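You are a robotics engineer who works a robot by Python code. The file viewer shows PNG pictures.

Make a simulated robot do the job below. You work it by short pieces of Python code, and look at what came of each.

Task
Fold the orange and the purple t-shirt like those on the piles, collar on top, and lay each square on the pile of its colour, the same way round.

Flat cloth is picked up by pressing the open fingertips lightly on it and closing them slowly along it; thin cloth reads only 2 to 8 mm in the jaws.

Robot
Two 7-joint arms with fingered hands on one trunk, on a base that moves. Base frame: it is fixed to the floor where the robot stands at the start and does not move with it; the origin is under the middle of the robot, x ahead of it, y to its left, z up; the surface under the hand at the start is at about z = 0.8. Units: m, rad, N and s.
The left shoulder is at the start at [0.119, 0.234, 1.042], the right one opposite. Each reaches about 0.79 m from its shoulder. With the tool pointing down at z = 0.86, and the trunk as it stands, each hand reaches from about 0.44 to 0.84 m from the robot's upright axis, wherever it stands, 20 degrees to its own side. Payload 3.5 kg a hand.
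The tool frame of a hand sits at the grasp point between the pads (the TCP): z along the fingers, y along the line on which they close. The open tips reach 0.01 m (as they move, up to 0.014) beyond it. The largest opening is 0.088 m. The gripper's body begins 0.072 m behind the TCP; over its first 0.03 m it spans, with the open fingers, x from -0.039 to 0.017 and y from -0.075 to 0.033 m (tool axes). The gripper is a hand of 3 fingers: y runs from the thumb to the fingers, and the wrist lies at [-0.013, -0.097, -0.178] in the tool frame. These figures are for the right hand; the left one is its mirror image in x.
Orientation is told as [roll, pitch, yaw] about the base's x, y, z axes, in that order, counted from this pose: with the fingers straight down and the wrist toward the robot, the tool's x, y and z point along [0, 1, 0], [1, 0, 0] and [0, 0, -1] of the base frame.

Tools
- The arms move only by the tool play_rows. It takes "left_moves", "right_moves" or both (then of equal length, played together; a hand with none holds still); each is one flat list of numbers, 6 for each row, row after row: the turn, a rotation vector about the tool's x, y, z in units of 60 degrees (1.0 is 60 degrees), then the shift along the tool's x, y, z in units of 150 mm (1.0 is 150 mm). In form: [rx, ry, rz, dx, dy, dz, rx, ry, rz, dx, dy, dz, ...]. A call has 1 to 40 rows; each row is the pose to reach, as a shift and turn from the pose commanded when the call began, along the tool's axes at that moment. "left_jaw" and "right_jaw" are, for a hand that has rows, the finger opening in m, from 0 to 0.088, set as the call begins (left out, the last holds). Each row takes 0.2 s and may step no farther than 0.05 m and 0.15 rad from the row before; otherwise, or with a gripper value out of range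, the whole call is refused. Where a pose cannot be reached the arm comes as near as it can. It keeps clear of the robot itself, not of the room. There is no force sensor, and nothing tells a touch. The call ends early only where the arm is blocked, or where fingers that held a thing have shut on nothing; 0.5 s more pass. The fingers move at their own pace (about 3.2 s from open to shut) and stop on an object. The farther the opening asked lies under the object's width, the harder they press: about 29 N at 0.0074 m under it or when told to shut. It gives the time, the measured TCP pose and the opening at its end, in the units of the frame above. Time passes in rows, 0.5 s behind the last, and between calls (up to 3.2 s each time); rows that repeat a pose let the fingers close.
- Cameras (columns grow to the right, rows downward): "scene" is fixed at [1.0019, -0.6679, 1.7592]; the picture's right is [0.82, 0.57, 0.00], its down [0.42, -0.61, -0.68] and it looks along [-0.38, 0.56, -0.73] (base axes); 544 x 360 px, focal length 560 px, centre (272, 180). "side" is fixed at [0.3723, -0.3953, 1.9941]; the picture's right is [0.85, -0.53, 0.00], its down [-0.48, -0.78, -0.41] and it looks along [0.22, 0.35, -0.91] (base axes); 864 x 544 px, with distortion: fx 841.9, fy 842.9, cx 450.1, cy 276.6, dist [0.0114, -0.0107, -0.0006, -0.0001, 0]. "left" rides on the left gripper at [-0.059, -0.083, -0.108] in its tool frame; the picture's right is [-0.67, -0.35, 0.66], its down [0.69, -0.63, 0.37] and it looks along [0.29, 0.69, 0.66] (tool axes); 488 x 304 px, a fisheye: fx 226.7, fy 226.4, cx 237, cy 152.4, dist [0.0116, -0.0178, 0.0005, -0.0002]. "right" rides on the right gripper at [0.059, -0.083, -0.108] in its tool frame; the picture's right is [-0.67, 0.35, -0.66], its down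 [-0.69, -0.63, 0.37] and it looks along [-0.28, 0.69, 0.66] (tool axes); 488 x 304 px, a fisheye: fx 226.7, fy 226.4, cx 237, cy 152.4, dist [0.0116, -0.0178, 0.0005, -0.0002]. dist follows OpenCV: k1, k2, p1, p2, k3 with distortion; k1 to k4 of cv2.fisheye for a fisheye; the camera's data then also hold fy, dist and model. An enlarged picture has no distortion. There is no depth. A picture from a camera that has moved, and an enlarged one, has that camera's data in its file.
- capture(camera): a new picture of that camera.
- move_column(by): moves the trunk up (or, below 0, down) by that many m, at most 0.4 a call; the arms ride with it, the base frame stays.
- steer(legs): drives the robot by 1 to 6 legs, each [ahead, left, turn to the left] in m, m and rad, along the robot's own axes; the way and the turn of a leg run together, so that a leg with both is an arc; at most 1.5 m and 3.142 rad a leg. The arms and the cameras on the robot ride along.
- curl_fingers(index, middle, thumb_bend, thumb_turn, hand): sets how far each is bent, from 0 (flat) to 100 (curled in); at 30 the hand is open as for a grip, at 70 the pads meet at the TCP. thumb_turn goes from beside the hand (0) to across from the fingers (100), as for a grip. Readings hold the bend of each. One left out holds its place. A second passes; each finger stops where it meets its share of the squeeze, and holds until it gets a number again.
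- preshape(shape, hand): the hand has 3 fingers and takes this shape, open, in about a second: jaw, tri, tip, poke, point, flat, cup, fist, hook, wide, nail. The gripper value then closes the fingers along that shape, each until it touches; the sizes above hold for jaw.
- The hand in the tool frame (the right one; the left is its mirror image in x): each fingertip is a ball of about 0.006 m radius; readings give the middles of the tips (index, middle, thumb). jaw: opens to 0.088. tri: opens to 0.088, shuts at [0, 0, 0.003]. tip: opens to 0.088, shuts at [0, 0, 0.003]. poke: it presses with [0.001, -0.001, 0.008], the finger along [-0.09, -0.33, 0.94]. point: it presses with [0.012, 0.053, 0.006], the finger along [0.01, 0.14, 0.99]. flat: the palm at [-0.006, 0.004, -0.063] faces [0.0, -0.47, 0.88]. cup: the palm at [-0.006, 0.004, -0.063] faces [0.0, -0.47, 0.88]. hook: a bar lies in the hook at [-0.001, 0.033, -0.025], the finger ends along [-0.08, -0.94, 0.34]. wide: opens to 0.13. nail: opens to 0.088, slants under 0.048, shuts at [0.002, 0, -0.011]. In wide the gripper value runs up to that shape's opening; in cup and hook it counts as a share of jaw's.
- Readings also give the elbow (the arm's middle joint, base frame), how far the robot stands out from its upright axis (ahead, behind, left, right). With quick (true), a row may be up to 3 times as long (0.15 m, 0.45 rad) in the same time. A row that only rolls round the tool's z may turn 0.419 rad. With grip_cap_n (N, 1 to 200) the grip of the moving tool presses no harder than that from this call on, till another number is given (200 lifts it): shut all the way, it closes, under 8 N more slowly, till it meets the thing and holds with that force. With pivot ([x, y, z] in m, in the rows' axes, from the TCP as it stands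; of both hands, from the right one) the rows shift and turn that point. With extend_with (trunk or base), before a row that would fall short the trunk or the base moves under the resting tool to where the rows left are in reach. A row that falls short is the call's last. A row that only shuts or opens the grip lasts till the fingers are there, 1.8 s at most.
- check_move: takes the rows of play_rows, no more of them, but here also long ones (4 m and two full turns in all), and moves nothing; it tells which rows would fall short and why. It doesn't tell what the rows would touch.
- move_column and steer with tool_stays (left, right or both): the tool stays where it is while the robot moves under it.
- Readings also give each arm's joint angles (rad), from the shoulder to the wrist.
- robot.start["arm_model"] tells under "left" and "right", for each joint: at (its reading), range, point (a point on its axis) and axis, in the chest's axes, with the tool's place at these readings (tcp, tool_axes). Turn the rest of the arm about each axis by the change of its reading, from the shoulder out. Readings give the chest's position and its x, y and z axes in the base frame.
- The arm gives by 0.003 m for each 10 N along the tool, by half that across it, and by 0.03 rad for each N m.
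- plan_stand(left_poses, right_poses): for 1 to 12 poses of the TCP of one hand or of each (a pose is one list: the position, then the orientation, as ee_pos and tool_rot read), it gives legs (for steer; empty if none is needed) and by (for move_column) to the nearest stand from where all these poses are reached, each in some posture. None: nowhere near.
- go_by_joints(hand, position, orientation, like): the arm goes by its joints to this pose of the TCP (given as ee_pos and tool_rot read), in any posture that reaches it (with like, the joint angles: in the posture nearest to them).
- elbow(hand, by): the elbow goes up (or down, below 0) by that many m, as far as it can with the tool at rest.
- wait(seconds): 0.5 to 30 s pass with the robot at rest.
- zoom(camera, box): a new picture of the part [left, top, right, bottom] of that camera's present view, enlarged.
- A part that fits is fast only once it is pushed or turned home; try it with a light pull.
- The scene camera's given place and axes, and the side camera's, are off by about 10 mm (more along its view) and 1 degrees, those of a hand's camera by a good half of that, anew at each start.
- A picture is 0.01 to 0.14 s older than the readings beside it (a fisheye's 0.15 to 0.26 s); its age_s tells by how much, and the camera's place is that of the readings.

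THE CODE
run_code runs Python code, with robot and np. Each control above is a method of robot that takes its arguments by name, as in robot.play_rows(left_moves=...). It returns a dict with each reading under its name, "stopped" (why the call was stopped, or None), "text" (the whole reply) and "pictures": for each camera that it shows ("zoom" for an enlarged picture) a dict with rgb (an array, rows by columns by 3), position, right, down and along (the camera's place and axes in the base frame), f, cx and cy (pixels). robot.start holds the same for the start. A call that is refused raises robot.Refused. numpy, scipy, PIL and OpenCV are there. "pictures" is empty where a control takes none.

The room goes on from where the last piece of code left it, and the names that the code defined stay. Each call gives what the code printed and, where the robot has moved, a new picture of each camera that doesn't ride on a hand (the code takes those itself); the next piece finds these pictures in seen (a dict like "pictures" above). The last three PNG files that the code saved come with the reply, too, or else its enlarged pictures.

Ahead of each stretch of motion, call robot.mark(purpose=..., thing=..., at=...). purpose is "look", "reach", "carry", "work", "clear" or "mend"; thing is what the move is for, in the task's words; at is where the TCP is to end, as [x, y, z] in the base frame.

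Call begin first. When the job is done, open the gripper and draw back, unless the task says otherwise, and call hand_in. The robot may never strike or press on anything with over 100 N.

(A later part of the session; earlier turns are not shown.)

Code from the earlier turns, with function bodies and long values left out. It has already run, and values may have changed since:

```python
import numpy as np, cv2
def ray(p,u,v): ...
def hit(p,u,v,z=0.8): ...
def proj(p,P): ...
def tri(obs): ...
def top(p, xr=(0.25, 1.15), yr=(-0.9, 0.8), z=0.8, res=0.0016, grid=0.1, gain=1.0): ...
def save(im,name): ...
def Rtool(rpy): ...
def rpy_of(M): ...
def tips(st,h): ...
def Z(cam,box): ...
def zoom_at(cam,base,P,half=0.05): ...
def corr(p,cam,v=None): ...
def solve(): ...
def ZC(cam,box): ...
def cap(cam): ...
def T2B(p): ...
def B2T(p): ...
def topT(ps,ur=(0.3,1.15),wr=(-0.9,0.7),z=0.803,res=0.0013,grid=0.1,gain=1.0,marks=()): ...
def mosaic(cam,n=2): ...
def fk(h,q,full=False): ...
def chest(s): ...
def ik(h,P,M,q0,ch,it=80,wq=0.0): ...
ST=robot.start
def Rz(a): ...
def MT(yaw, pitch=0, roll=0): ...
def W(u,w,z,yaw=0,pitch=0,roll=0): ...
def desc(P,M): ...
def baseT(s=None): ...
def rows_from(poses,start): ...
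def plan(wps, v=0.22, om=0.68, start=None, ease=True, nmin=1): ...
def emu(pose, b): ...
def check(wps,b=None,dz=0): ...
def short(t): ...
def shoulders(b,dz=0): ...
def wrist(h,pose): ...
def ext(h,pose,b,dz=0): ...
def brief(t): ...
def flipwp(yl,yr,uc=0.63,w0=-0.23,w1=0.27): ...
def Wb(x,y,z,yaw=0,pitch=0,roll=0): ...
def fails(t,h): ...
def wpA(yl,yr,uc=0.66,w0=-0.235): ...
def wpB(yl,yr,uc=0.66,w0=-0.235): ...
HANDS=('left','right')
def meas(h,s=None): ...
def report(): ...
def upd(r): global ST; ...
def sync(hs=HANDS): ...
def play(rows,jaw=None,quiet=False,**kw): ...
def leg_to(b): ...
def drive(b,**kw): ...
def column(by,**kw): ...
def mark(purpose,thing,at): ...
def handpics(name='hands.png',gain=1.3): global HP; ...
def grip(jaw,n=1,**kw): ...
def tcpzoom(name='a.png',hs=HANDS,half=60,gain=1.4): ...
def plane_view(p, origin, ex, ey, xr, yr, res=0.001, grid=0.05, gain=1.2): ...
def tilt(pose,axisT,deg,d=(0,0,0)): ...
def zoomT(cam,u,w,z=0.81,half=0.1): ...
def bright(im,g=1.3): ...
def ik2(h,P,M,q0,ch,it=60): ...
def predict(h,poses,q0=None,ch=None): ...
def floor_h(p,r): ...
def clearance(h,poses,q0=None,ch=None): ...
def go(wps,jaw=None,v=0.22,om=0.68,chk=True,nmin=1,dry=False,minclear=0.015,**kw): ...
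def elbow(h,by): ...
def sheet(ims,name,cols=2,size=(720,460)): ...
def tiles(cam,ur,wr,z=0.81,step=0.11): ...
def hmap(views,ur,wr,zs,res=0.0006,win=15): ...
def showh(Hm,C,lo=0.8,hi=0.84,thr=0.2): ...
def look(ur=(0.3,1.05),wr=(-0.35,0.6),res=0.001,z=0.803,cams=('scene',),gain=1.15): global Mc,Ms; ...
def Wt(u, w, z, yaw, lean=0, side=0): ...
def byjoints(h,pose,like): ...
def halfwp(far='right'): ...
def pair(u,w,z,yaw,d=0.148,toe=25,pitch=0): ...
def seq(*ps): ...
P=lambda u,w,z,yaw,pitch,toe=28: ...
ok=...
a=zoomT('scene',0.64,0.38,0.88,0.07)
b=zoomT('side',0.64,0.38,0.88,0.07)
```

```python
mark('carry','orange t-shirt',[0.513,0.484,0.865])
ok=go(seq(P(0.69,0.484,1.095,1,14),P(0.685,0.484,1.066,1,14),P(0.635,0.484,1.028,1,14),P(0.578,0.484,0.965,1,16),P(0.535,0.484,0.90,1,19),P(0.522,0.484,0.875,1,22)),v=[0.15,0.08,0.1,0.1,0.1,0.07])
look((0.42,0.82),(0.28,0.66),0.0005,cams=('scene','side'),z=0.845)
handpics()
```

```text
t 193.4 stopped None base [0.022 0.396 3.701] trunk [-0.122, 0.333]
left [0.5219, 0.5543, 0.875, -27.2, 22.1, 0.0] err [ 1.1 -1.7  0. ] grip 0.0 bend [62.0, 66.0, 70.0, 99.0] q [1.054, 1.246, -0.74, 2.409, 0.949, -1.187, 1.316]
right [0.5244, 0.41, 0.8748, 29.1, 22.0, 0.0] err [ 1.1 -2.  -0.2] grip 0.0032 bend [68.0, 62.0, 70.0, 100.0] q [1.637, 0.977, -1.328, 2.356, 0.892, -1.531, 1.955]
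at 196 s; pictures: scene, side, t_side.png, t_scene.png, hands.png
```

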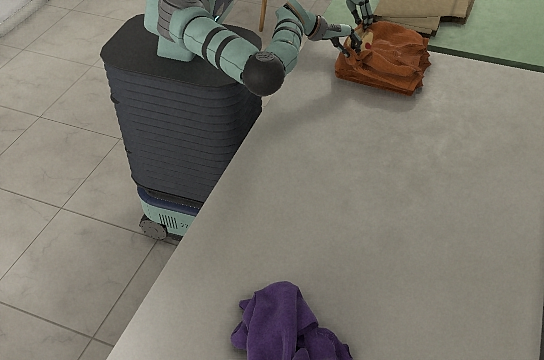

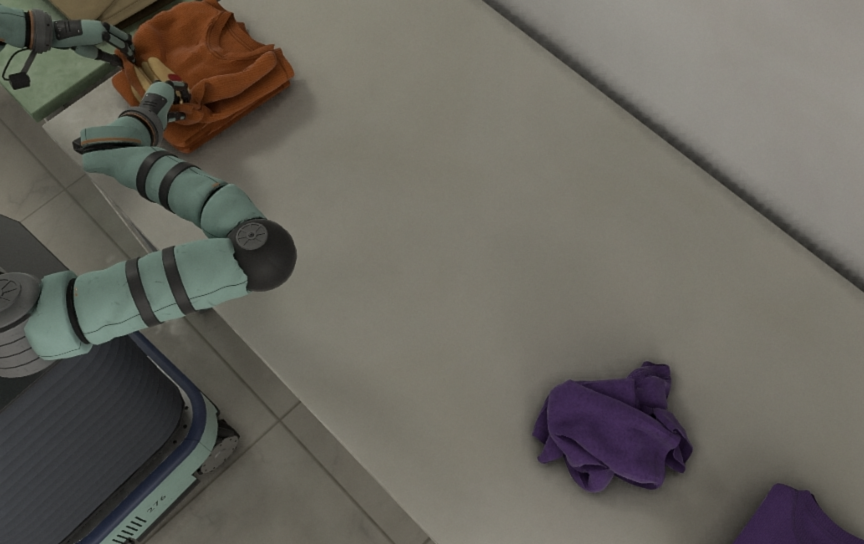

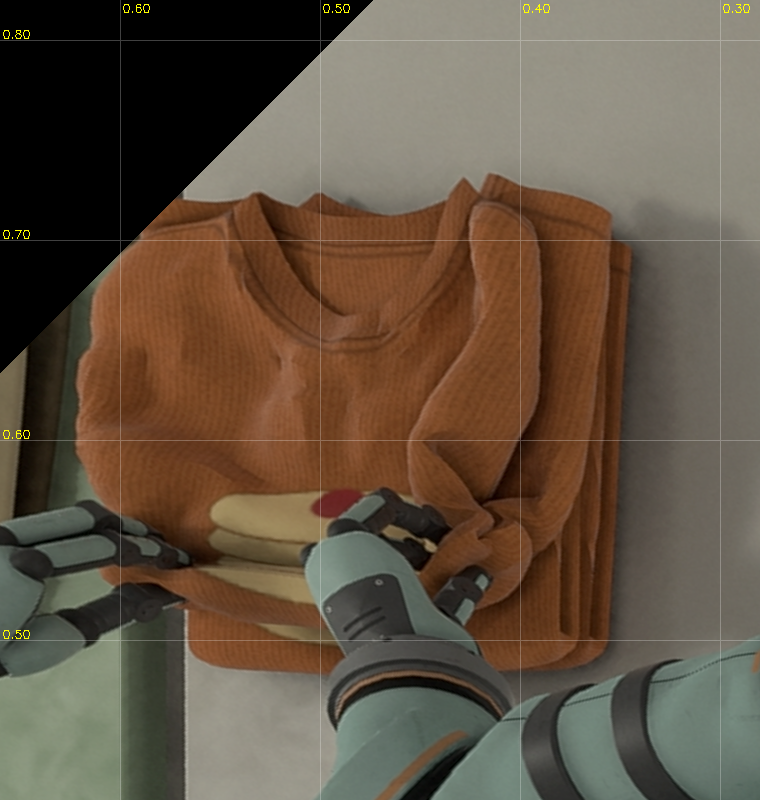

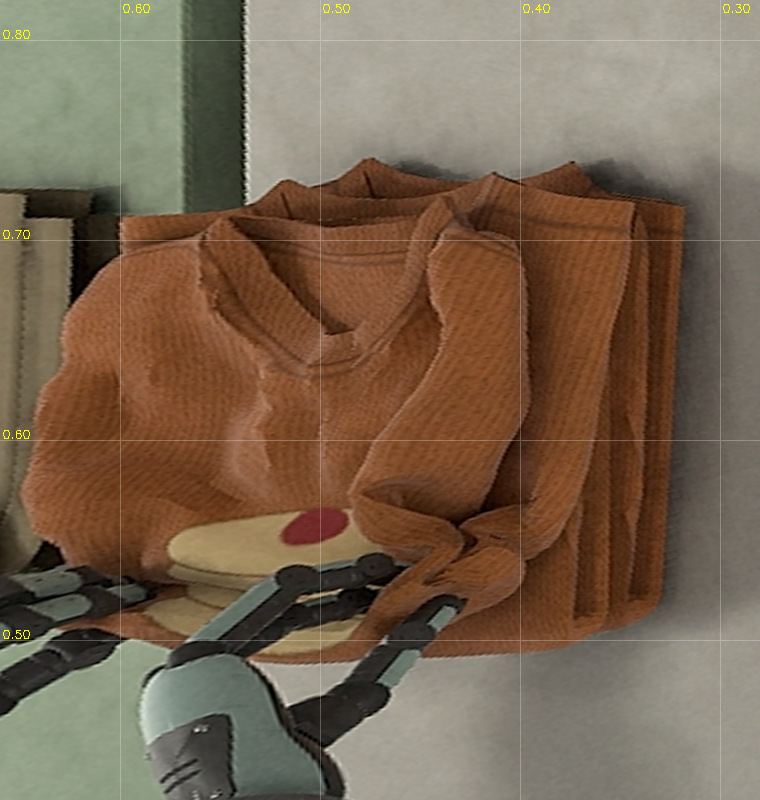

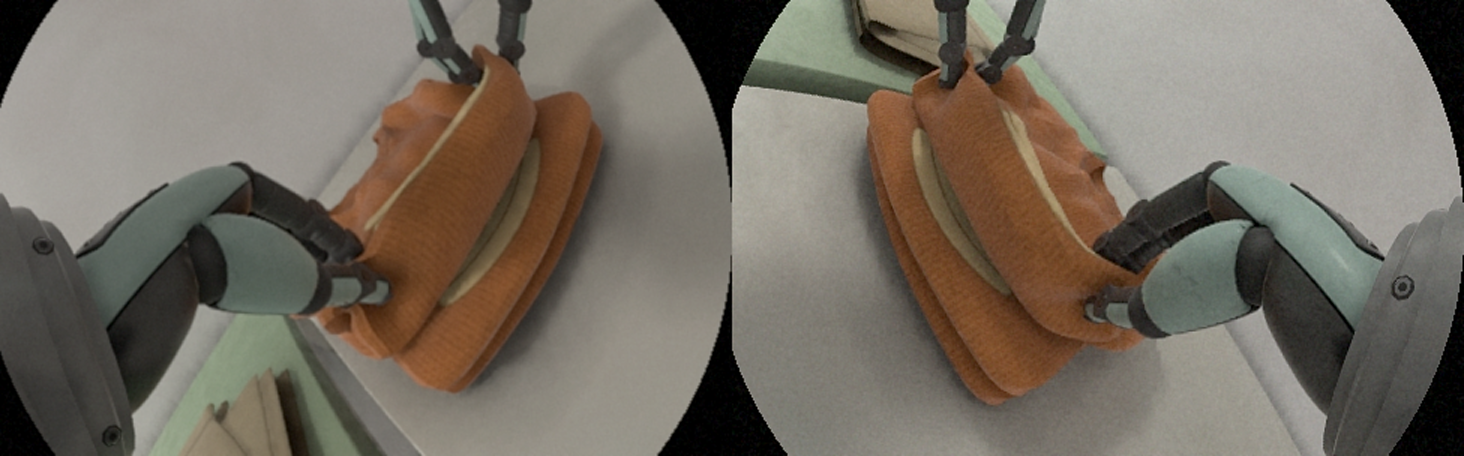

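```python
ok=go(seq(pair(0.507,0.486,0.868,1,d=0.147,toe=28,pitch=25),pair(0.498,0.487,0.858,1,d=0.149,toe=28,pitch=27)),v=0.05)
look((0.42,0.82),(0.28,0.66),0.0005,cams=('scene','side'),z=0.845)
handpics()
```

```text
t 198.0 stopped None base [0.022 0.396 3.701] trunk [-0.122, 0.333]
left [0.4978, 0.5595, 0.8586, -27.4, 27.3, 0.2] err [ 1.1 -2.   0.6] grip 0.0 bend [62.0, 66.0, 70.0, 99.0] q [0.859, 1.269, -0.693, 2.505, 0.698, -1.11, 1.367]
right [0.5008, 0.4107, 0.8584, 29.1, 26.8, -0.3] err [ 1.5 -1.8  0.4] grip 0.0032 bend [68.0, 62.0, 70.0, 100.0] q [1.552, 0.934, -1.377, 2.442, 0.724, -1.667, 2.077]
at 201 s; pictures: scene, side, t_side.png, t_scene.png, hands.png
```

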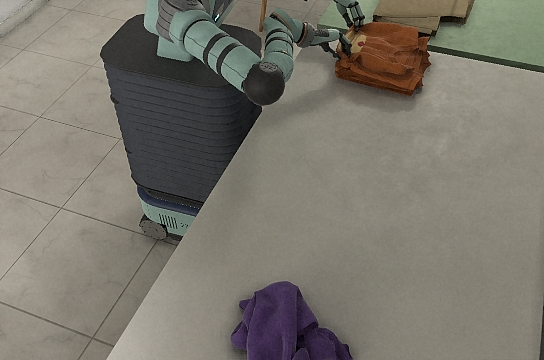

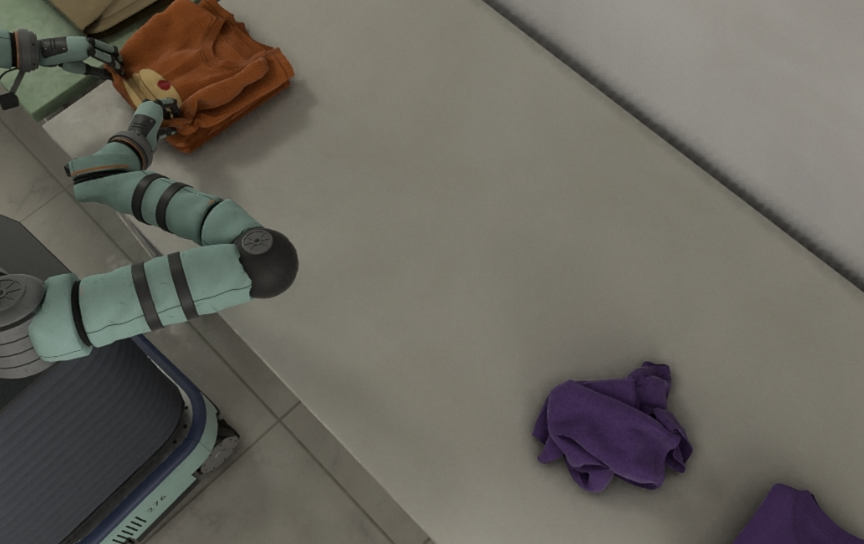

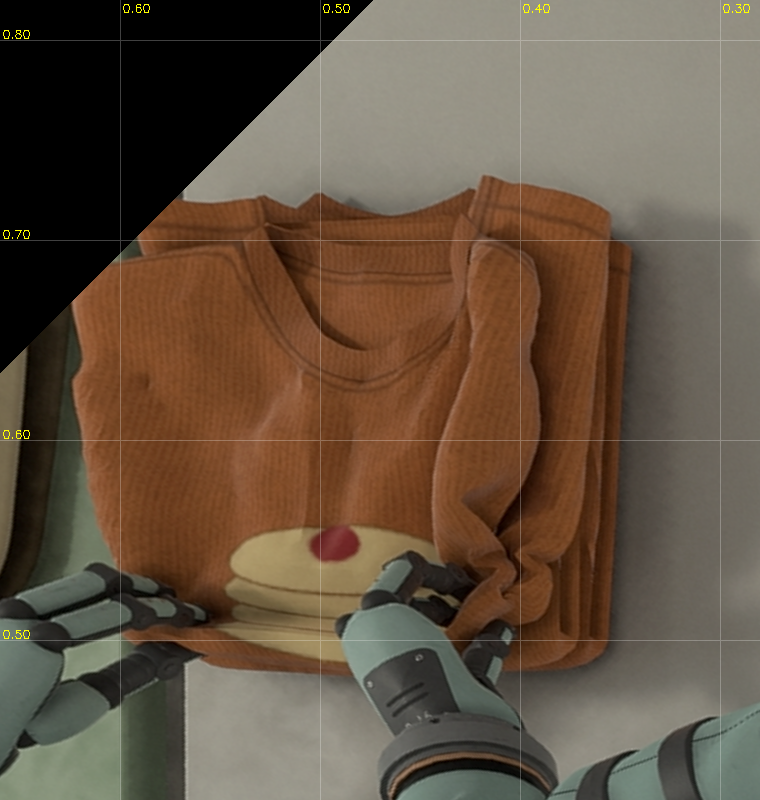

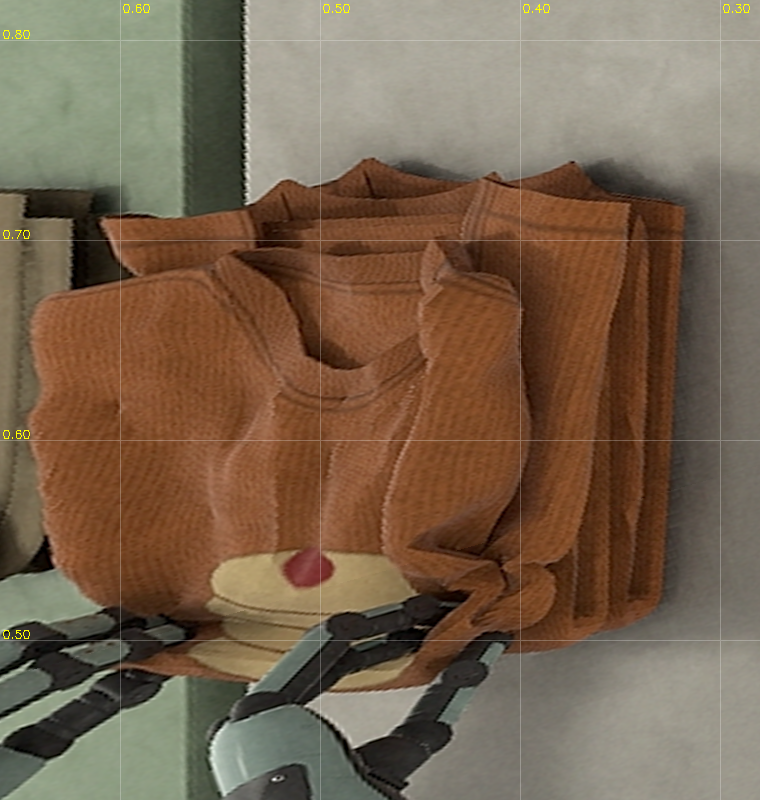

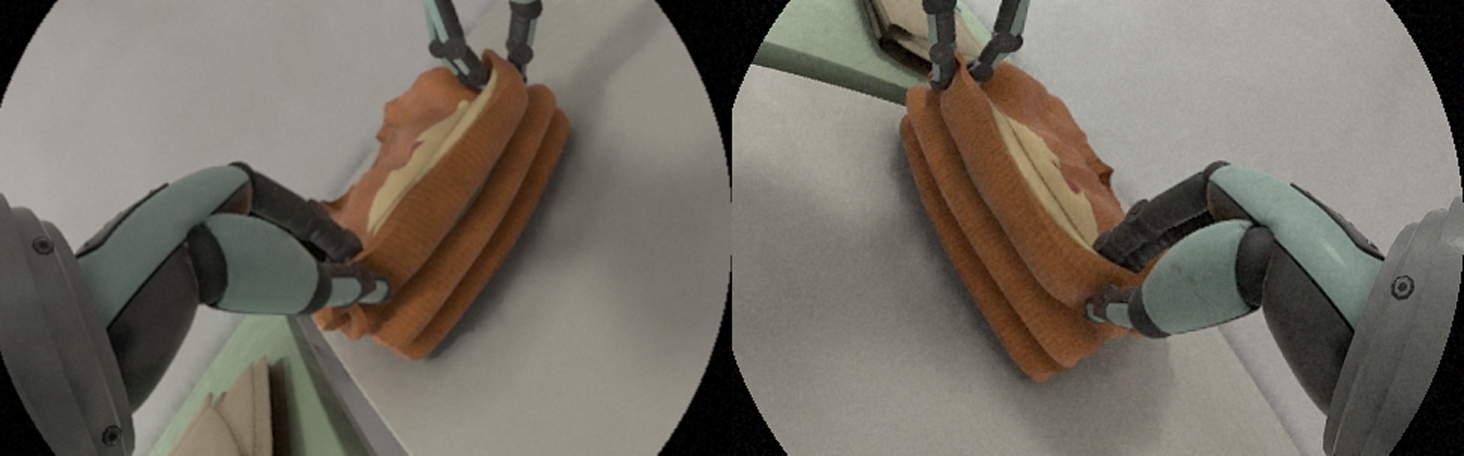

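```python
mark('clear','orange t-shirt',[0.50,0.487,0.96])
grip({'left':0.03,'right':0.03})
wp={'left':[W(0.487,0.566,0.878,-28,26),W(0.50,0.60,0.96,-35,10)],'right':[W(0.49,0.406,0.878,30,26),W(0.50,0.30,0.96,40,10)]}
ok=go(wp,v=[0.07,0.18])
look((0.42,0.82),(0.28,0.66),0.0005,cams=('scene','side'),z=0.853)
handpics()
```

```text
t 202.4 stopped None base [0.022 0.396 3.701] trunk [-0.122, 0.333]
left [0.4973, 0.5602, 0.8582, -27.3, 27.1, 0.1] err [ 0.6 -1.3  0.2] grip 0.0314 bend [56.0, 56.0, 55.0, 100.0] q [0.859, 1.271, -0.691, 2.506, 0.7, -1.112, 1.368]
right [0.5001, 0.4104, 0.8578, 29.2, 26.7, -0.3] err [ 0.8 -2.1 -0.2] grip 0.0304 bend [56.0, 56.0, 56.0, 100.0] q [1.55, 0.935, -1.377, 2.445, 0.724, -1.669, 2.077]
t 205.5 stopped None base [0.022 0.396 3.701] trunk [-0.122, 0.333]
left [0.5007, 0.5988, 0.9604, -35.2, 10.1, 0.2] err [ 0.7 -1.2  0.4] grip 0.031 bend [56.0, 56.0, 55.0, 100.0] q [0.993, 0.836, -0.007, 2.281, 1.906, -2.138, 1.105]
right [0.501, 0.2982, 0.9606, 39.8, 10.3, 0.1] err [ 1.  -1.8  0.6] grip 0.0304 bend [56.0, 56.0, 56.0, 100.0] q [1.349, 1.365, -0.618, 2.389, 1.681, -1.408, 1.192]
at 205 s; pictures: scene, side, t_side.png, t_scene.png, hands.png
```

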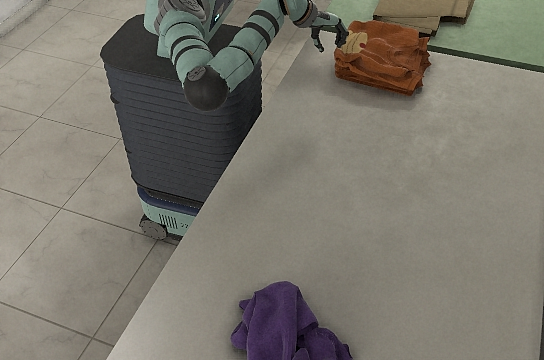

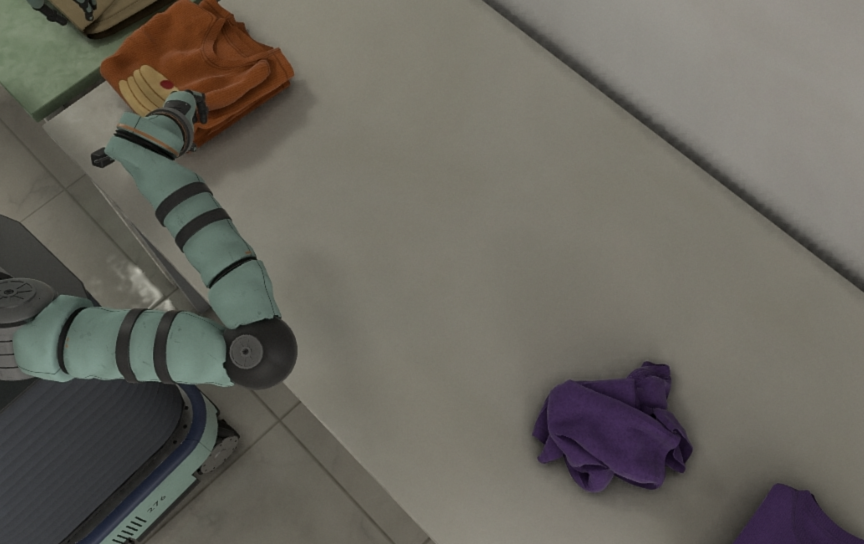

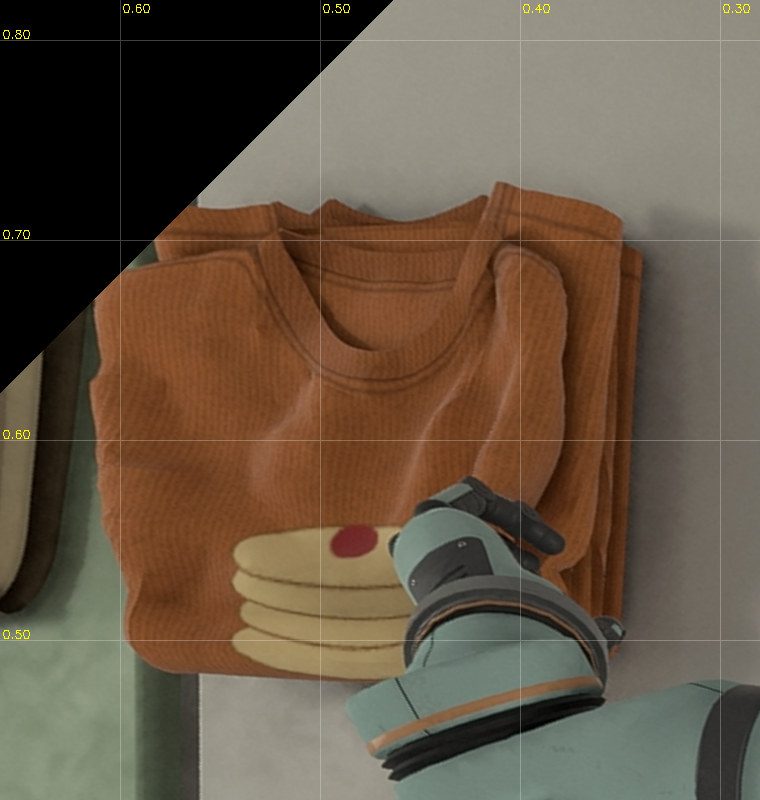

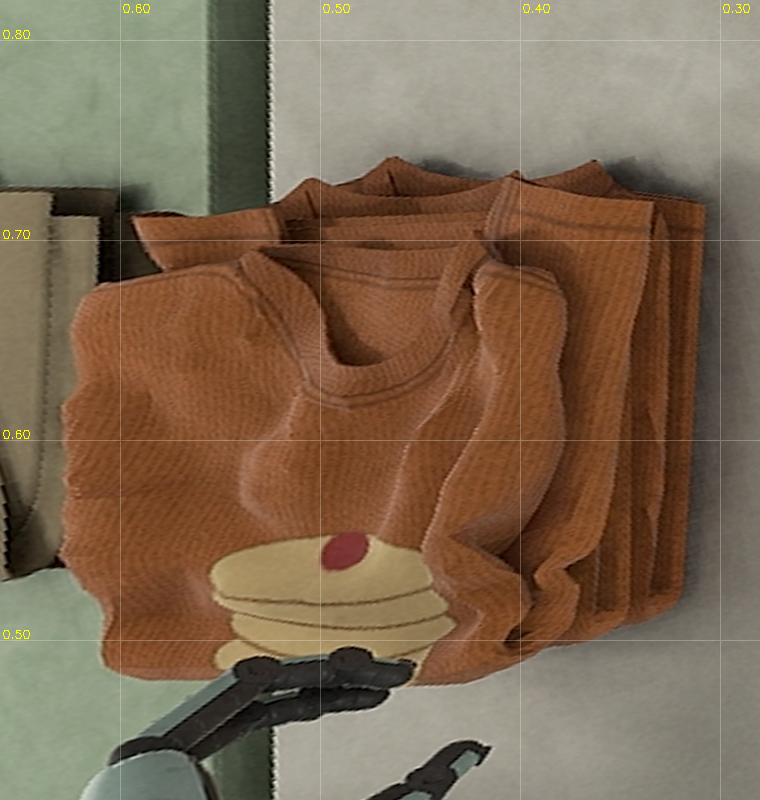

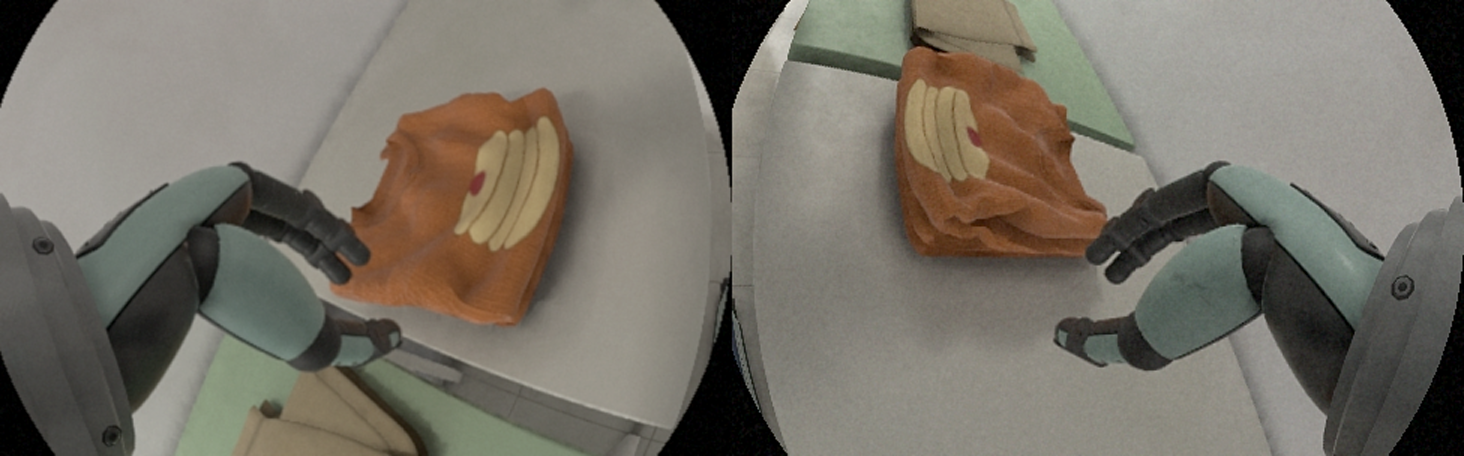

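```python
import inspect
report()
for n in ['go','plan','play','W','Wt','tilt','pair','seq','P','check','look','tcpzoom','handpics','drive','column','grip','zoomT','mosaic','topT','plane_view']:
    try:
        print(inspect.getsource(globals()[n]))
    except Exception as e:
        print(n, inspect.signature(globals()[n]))
```

```text
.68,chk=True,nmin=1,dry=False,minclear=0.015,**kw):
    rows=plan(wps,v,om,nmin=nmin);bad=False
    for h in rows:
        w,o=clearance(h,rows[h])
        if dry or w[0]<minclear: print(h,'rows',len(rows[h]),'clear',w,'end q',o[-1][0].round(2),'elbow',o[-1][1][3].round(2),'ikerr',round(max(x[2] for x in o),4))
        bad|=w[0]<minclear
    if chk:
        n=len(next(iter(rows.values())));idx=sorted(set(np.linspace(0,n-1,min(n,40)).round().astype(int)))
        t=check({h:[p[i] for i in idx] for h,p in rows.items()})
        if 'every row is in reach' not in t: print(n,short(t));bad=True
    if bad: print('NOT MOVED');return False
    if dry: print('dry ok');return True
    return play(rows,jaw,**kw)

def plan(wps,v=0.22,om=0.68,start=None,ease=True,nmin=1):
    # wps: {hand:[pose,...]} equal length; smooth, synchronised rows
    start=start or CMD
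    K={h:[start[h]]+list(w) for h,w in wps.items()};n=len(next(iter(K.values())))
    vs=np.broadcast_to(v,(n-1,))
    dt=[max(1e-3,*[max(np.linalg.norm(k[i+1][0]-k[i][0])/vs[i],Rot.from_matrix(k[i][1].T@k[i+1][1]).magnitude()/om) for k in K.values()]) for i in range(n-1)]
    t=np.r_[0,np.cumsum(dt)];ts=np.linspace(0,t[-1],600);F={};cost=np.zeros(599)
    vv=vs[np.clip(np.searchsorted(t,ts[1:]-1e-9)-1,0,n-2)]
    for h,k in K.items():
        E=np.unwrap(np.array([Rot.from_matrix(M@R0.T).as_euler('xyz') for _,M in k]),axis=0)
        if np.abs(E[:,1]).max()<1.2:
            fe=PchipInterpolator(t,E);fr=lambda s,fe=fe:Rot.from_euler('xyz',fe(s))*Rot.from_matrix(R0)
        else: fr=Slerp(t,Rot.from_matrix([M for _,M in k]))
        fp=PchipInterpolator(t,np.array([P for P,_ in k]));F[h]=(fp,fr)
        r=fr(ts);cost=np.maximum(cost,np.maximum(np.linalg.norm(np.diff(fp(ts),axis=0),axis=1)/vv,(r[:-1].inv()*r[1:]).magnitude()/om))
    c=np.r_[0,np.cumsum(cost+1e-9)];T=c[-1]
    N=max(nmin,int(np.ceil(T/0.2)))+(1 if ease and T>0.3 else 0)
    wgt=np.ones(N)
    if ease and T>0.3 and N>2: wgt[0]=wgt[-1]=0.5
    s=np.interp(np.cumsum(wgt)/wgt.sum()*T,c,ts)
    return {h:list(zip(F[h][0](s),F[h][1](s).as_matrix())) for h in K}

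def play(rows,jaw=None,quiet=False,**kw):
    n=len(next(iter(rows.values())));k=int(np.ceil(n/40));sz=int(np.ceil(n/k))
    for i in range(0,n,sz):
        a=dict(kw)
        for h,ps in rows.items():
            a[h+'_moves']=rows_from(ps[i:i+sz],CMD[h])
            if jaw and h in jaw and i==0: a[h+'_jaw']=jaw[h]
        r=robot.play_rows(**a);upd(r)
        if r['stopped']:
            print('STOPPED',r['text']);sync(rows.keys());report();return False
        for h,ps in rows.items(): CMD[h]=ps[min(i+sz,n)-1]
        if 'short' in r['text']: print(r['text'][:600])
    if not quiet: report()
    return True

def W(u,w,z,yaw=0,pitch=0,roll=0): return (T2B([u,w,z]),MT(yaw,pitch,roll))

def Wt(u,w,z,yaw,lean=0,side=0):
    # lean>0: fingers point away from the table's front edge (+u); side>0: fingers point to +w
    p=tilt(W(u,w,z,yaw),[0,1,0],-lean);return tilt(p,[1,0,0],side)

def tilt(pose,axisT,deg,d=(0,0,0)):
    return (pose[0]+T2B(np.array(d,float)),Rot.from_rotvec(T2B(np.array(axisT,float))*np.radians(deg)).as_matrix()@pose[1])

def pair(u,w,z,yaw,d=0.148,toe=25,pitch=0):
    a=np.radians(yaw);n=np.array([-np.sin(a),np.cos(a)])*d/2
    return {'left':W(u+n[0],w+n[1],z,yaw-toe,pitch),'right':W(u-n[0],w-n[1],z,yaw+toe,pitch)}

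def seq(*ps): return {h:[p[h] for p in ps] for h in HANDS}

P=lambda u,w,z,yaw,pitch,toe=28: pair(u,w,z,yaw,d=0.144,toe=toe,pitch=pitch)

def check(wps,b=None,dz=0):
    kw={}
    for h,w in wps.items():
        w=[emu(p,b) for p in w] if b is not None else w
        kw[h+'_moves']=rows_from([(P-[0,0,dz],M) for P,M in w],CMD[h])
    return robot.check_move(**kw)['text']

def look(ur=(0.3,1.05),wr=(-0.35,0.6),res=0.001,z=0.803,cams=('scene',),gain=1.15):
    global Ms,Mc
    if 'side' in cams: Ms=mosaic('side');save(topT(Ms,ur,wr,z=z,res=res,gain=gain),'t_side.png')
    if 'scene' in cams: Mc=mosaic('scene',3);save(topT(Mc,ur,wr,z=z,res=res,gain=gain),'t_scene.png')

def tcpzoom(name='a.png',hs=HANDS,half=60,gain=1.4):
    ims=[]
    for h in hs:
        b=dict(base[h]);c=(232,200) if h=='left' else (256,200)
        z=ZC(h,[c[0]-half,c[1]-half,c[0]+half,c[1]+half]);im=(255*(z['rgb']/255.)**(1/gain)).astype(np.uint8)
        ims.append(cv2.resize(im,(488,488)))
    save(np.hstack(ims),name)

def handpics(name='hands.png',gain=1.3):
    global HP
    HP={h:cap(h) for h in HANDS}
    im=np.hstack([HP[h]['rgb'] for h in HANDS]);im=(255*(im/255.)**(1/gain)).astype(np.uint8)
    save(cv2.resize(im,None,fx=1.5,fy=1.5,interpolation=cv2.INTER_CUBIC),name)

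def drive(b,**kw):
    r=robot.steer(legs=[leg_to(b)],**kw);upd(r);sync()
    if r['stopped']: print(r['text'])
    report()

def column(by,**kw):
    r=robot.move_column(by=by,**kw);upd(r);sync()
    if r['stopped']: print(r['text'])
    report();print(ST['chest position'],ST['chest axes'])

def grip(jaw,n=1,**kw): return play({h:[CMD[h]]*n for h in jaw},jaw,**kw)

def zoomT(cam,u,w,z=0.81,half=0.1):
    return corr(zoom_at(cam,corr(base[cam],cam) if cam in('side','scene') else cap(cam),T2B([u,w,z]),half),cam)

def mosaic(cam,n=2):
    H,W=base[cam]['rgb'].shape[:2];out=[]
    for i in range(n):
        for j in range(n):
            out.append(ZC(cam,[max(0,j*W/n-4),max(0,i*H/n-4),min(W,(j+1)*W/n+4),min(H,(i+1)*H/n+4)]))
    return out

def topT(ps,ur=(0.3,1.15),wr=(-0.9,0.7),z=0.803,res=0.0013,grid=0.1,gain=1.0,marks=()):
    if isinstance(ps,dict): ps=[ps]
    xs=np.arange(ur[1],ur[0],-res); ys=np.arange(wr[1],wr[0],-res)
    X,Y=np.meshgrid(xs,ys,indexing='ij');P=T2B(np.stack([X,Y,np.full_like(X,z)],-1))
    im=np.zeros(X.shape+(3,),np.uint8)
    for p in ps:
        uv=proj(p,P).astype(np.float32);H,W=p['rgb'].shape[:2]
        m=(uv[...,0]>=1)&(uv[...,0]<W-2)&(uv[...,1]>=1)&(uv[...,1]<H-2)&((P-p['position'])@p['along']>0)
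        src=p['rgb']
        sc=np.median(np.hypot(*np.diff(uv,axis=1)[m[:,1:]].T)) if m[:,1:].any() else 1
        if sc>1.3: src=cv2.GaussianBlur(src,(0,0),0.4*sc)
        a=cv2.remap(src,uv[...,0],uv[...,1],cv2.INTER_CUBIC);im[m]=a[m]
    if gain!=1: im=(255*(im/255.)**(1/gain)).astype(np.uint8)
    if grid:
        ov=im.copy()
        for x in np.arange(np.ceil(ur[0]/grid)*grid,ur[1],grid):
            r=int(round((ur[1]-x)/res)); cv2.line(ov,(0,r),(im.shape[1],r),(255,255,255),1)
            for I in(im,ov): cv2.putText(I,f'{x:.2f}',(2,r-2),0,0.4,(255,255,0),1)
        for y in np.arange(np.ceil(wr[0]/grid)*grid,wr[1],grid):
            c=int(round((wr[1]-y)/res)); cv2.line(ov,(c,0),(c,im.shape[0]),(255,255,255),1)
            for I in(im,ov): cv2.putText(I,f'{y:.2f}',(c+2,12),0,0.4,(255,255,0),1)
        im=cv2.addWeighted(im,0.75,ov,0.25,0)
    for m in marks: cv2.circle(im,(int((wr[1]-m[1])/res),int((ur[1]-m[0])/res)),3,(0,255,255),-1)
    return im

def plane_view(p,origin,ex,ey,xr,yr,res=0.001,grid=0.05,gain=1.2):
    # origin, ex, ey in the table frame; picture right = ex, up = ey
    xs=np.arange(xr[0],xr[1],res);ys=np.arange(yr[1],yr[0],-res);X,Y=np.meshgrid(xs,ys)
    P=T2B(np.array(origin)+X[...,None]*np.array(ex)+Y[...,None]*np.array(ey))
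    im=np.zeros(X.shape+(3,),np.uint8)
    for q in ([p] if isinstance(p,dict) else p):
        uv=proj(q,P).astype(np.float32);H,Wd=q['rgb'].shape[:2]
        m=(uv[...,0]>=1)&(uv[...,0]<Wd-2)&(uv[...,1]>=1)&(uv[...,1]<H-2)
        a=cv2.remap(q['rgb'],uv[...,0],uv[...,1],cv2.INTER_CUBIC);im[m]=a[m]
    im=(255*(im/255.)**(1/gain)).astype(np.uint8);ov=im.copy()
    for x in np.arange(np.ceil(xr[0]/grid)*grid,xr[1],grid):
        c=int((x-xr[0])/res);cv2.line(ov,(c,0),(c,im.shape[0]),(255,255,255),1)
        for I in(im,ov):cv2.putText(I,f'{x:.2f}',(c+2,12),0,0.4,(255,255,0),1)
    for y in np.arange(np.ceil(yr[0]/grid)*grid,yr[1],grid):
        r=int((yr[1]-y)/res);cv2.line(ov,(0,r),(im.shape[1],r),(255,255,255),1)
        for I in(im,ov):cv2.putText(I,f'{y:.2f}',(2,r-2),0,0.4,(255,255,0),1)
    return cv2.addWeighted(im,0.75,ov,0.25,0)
at 205 s; pictures: none, as the robot has not moved
```

```python
report()
a=zoomT('side',0.6,0.48,0.85,0.2);b=zoomT('scene',0.6,0.48,0.85,0.2)
sheet([bright(a['rgb']) if True else a['rgb'],bright(b['rgb'])],'a.png',2,700)
im1=topT(a,(0.42,0.80),(0.30,0.68),z=0.85,res=0.0006,grid=0.05,gain=1.15);im2=topT(b,(0.42,0.80),(0.30,0.68),z=0.85,res=0.0006,grid=0.05,gain=1.15)
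save(np.hstack([im1,im2]),'b.png')
handpics()
```

```text
t 205.5 stopped None base [0.022 0.396 3.701] trunk [-0.122, 0.333]
left [0.5007, 0.5988, 0.9604, -35.2, 10.1, 0.2] err [ 0.7 -1.2  0.4] grip 0.031 bend [56.0, 56.0, 55.0, 100.0] q [0.993, 0.836, -0.007, 2.281, 1.906, -2.138, 1.105]
right [0.501, 0.2982, 0.9606, 39.8, 10.3, 0.1] err [ 1.  -1.8  0.6] grip 0.0304 bend [56.0, 56.0, 56.0, 100.0] q [1.349, 1.365, -0.618, 2.389, 1.681, -1.408, 1.192]
Traceback (most recent call last):
  File "code87", line 4, in <module>
    sheet([bright(a['rgb']) if True else a['rgb'],bright(b['rgb'])],'a.png',2,700)
    ~~~~~^^^^^^^^^^^^^^^^^^^^^^^^^^^^^^^^^^^^^^^^^^^^^^^^^^^^^^^^^^^^^^^^^^^^^^^^^
  File "code31", line 5, in sheet
    s=min(size[0]/im.shape[1],size[1]/im.shape[0]);a=cv2.resize(im,None,fx=s,fy=s,interpolation=cv2.INTER_AREA if s<1 else cv2.INTER_CUBIC)
          ~~~~^^^
TypeError: 'int' object is not subscriptable
at 205 s; pictures: 937_zoom.png, 938_zoom.png
```

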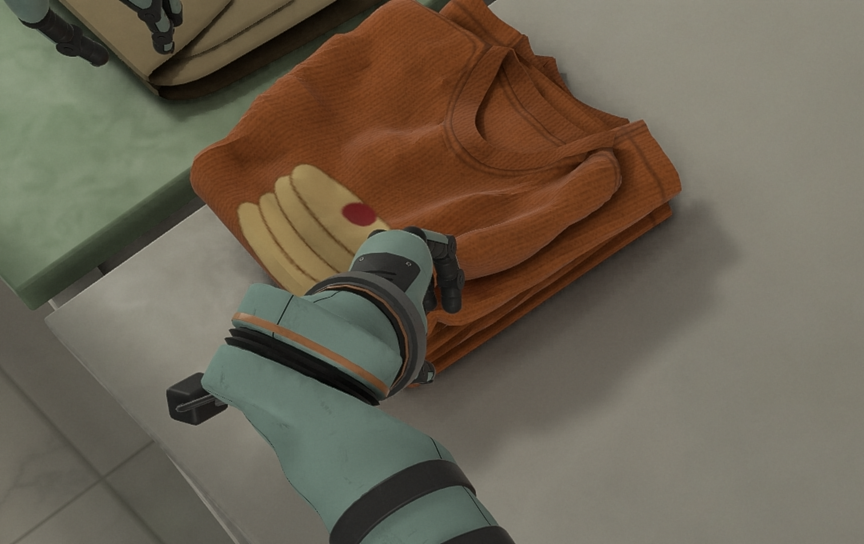

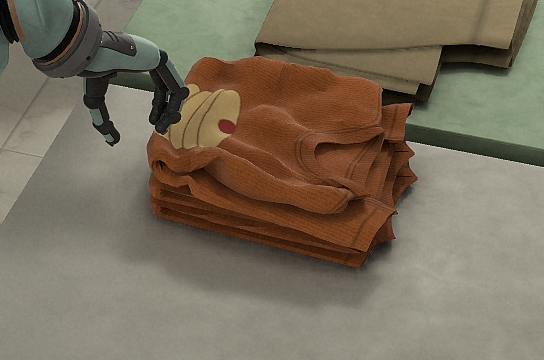

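```python
im1=topT(a,(0.42,0.80),(0.30,0.68),z=0.85,res=0.0006,grid=0.05,gain=1.15);im2=topT(b,(0.42,0.80),(0.30,0.68),z=0.85,res=0.0006,grid=0.05,gain=1.15)
save(np.hstack([im1,im2]),'b.png')
handpics()
z1=ZC('left',[120,40,400,260]);z2=ZC('right',[100,40,380,260])
sheet([bright(z1['rgb']),bright(z2['rgb'])],'a.png',2,(700,550))
```

```text
at 205 s; pictures: b.png, hands.png, a.png
```

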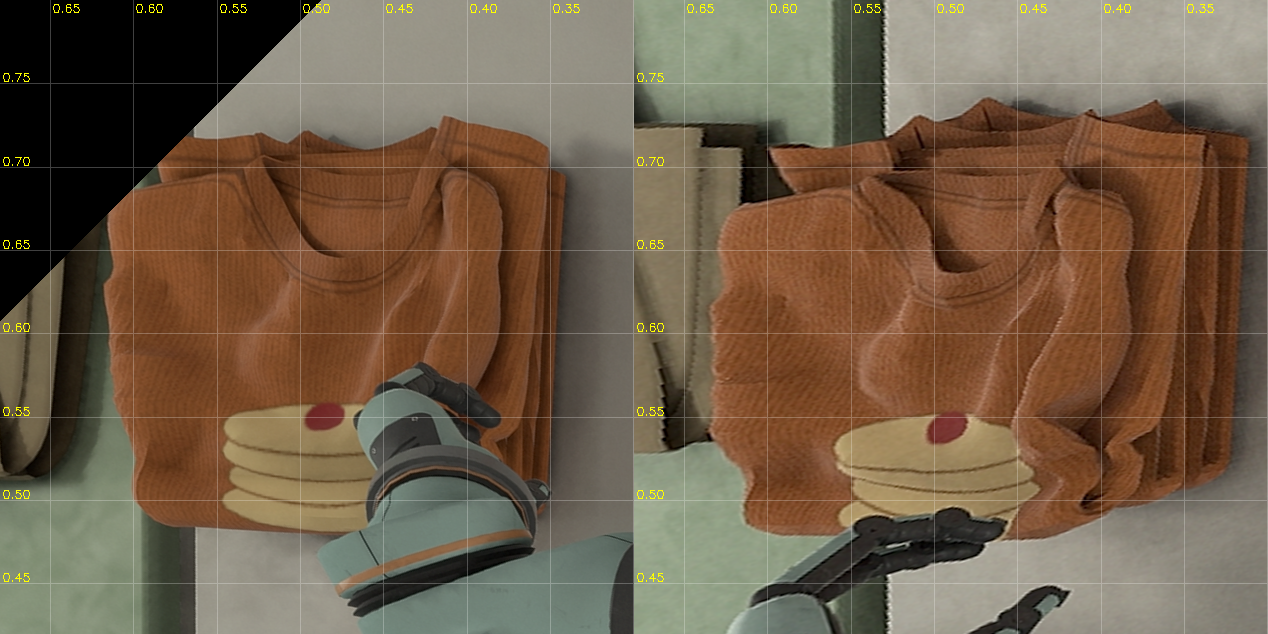

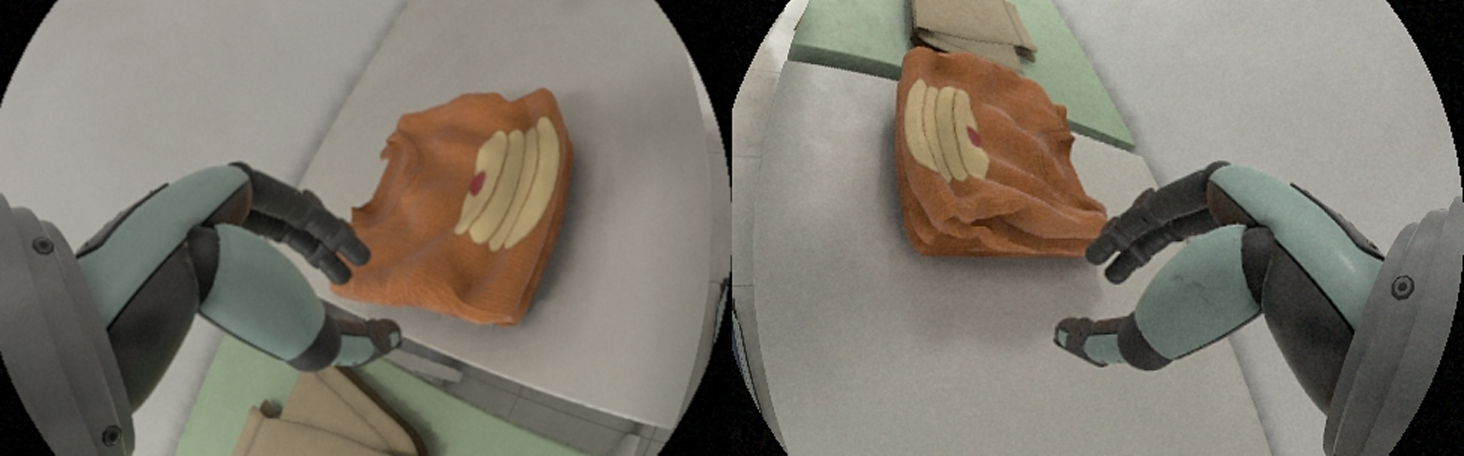

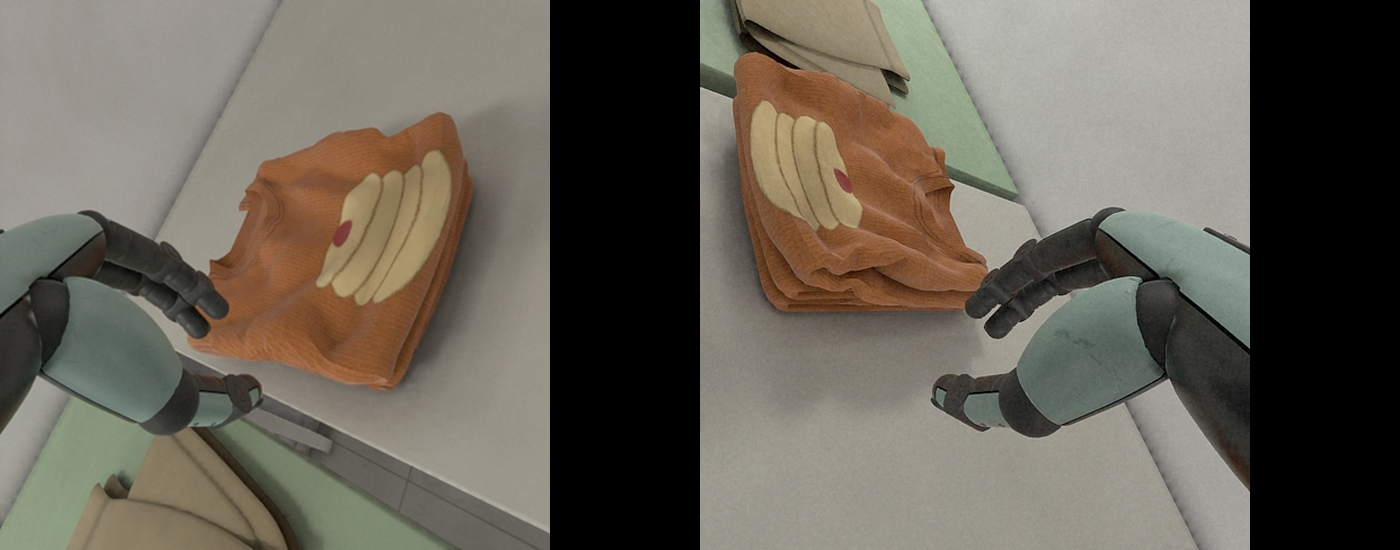

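```python
print(B2T(z1['position']),B2T(z2['position']))
im1=topT(z1,(0.42,0.80),(0.30,0.68),z=0.845,res=0.0006,grid=0.05,gain=1.3);im2=topT(z2,(0.42,0.80),(0.30,0.68),z=0.845,res=0.0006,grid=0.05,gain=1.3)
save(np.hstack([im1,im2]),'b.png')
z3=ZC('left',[190,130,370,240]);z4=ZC('right',[100,110,290,200])
sheet([bright(z3['rgb']),bright(z4['rgb'])],'a.png',2,(750,480))
```

```text
[0.38591644 0.60718345 1.05188681] [0.38562171 0.28089139 1.04984723]
at 205 s; pictures: b.png, a.png
```

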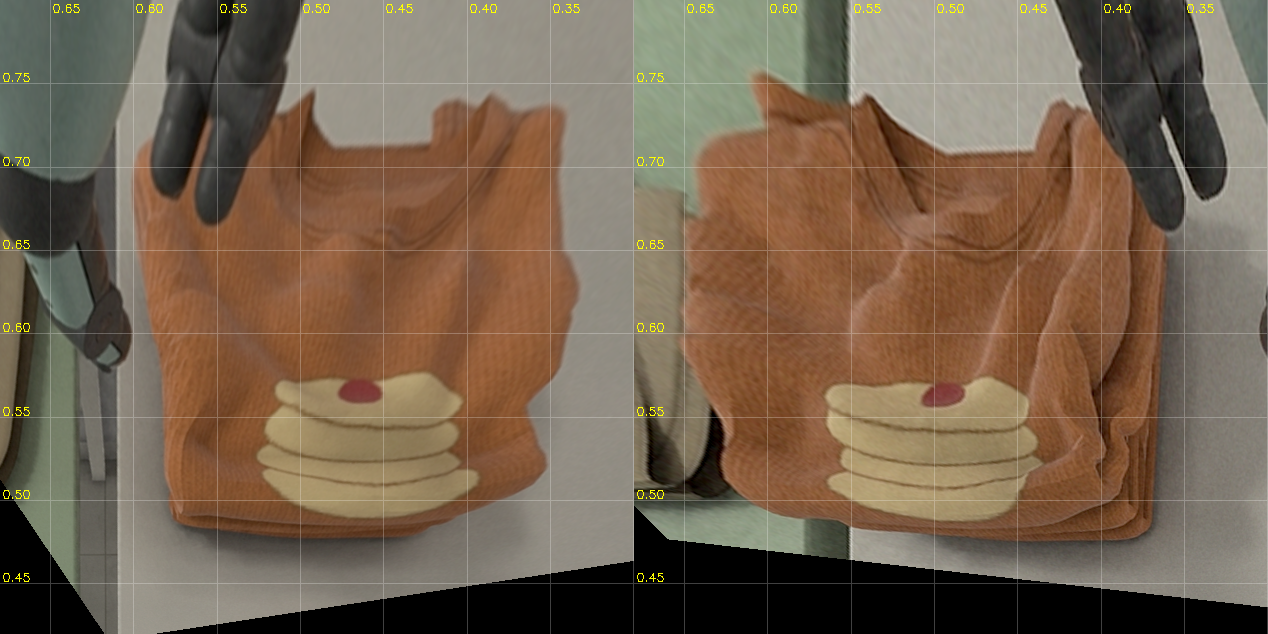

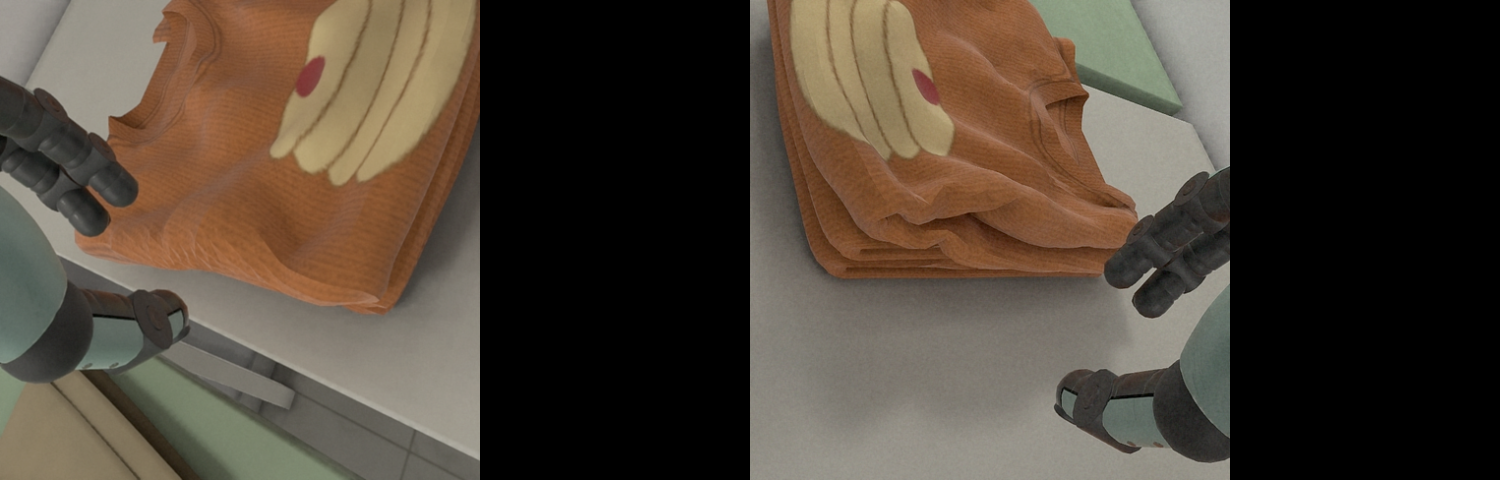

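```python
wp={'right':[W(0.555,0.365,0.925,12,5),W(0.565,0.385,0.893,0,0),W(0.565,0.396,0.859,0,0)]}
if go(wp,jaw={'right':0.075},v=[0.15,0.1,0.06],dry=True):
    mark('work','orange t-shirt',[0.565,0.396,0.859])
    go(wp,jaw={'right':0.075},v=[0.15,0.1,0.06])
    a=zoomT('scene',0.6,0.48,0.85,0.2);z3=ZC('left',[170,60,400,240])
    sheet([bright(a['rgb']),bright(z3['rgb'])],'a.png',2,(750,520))
```

```text
right rows 10 clear (0.079, 'hand', 9) end q [ 1.67  0.77 -1.2   1.96  1.55 -1.99  2.23] elbow [0.45 0.1  1.03] ikerr 0.0002
dry ok
t 207.8 stopped None base [0.022 0.396 3.701] trunk [-0.122, 0.333]
left [0.5005, 0.599, 0.9603, -35.1, 10.2, 0.2] err [ 0.5 -1.   0.3] grip 0.031 bend [56.0, 56.0, 55.0, 100.0] q [0.993, 0.836, -0.007, 2.285, 1.906, -2.138, 1.105]
right [0.5664, 0.3943, 0.8595, -0.0, -0.0, 0.1] err [ 1.4 -1.7  0.5] grip 0.0758 bend [36.0, 36.0, 36.0, 98.0] q [1.684, 0.784, -1.206, 1.977, 1.557, -1.983, 2.239]
at 208 s; pictures: scene, side, a.png
```

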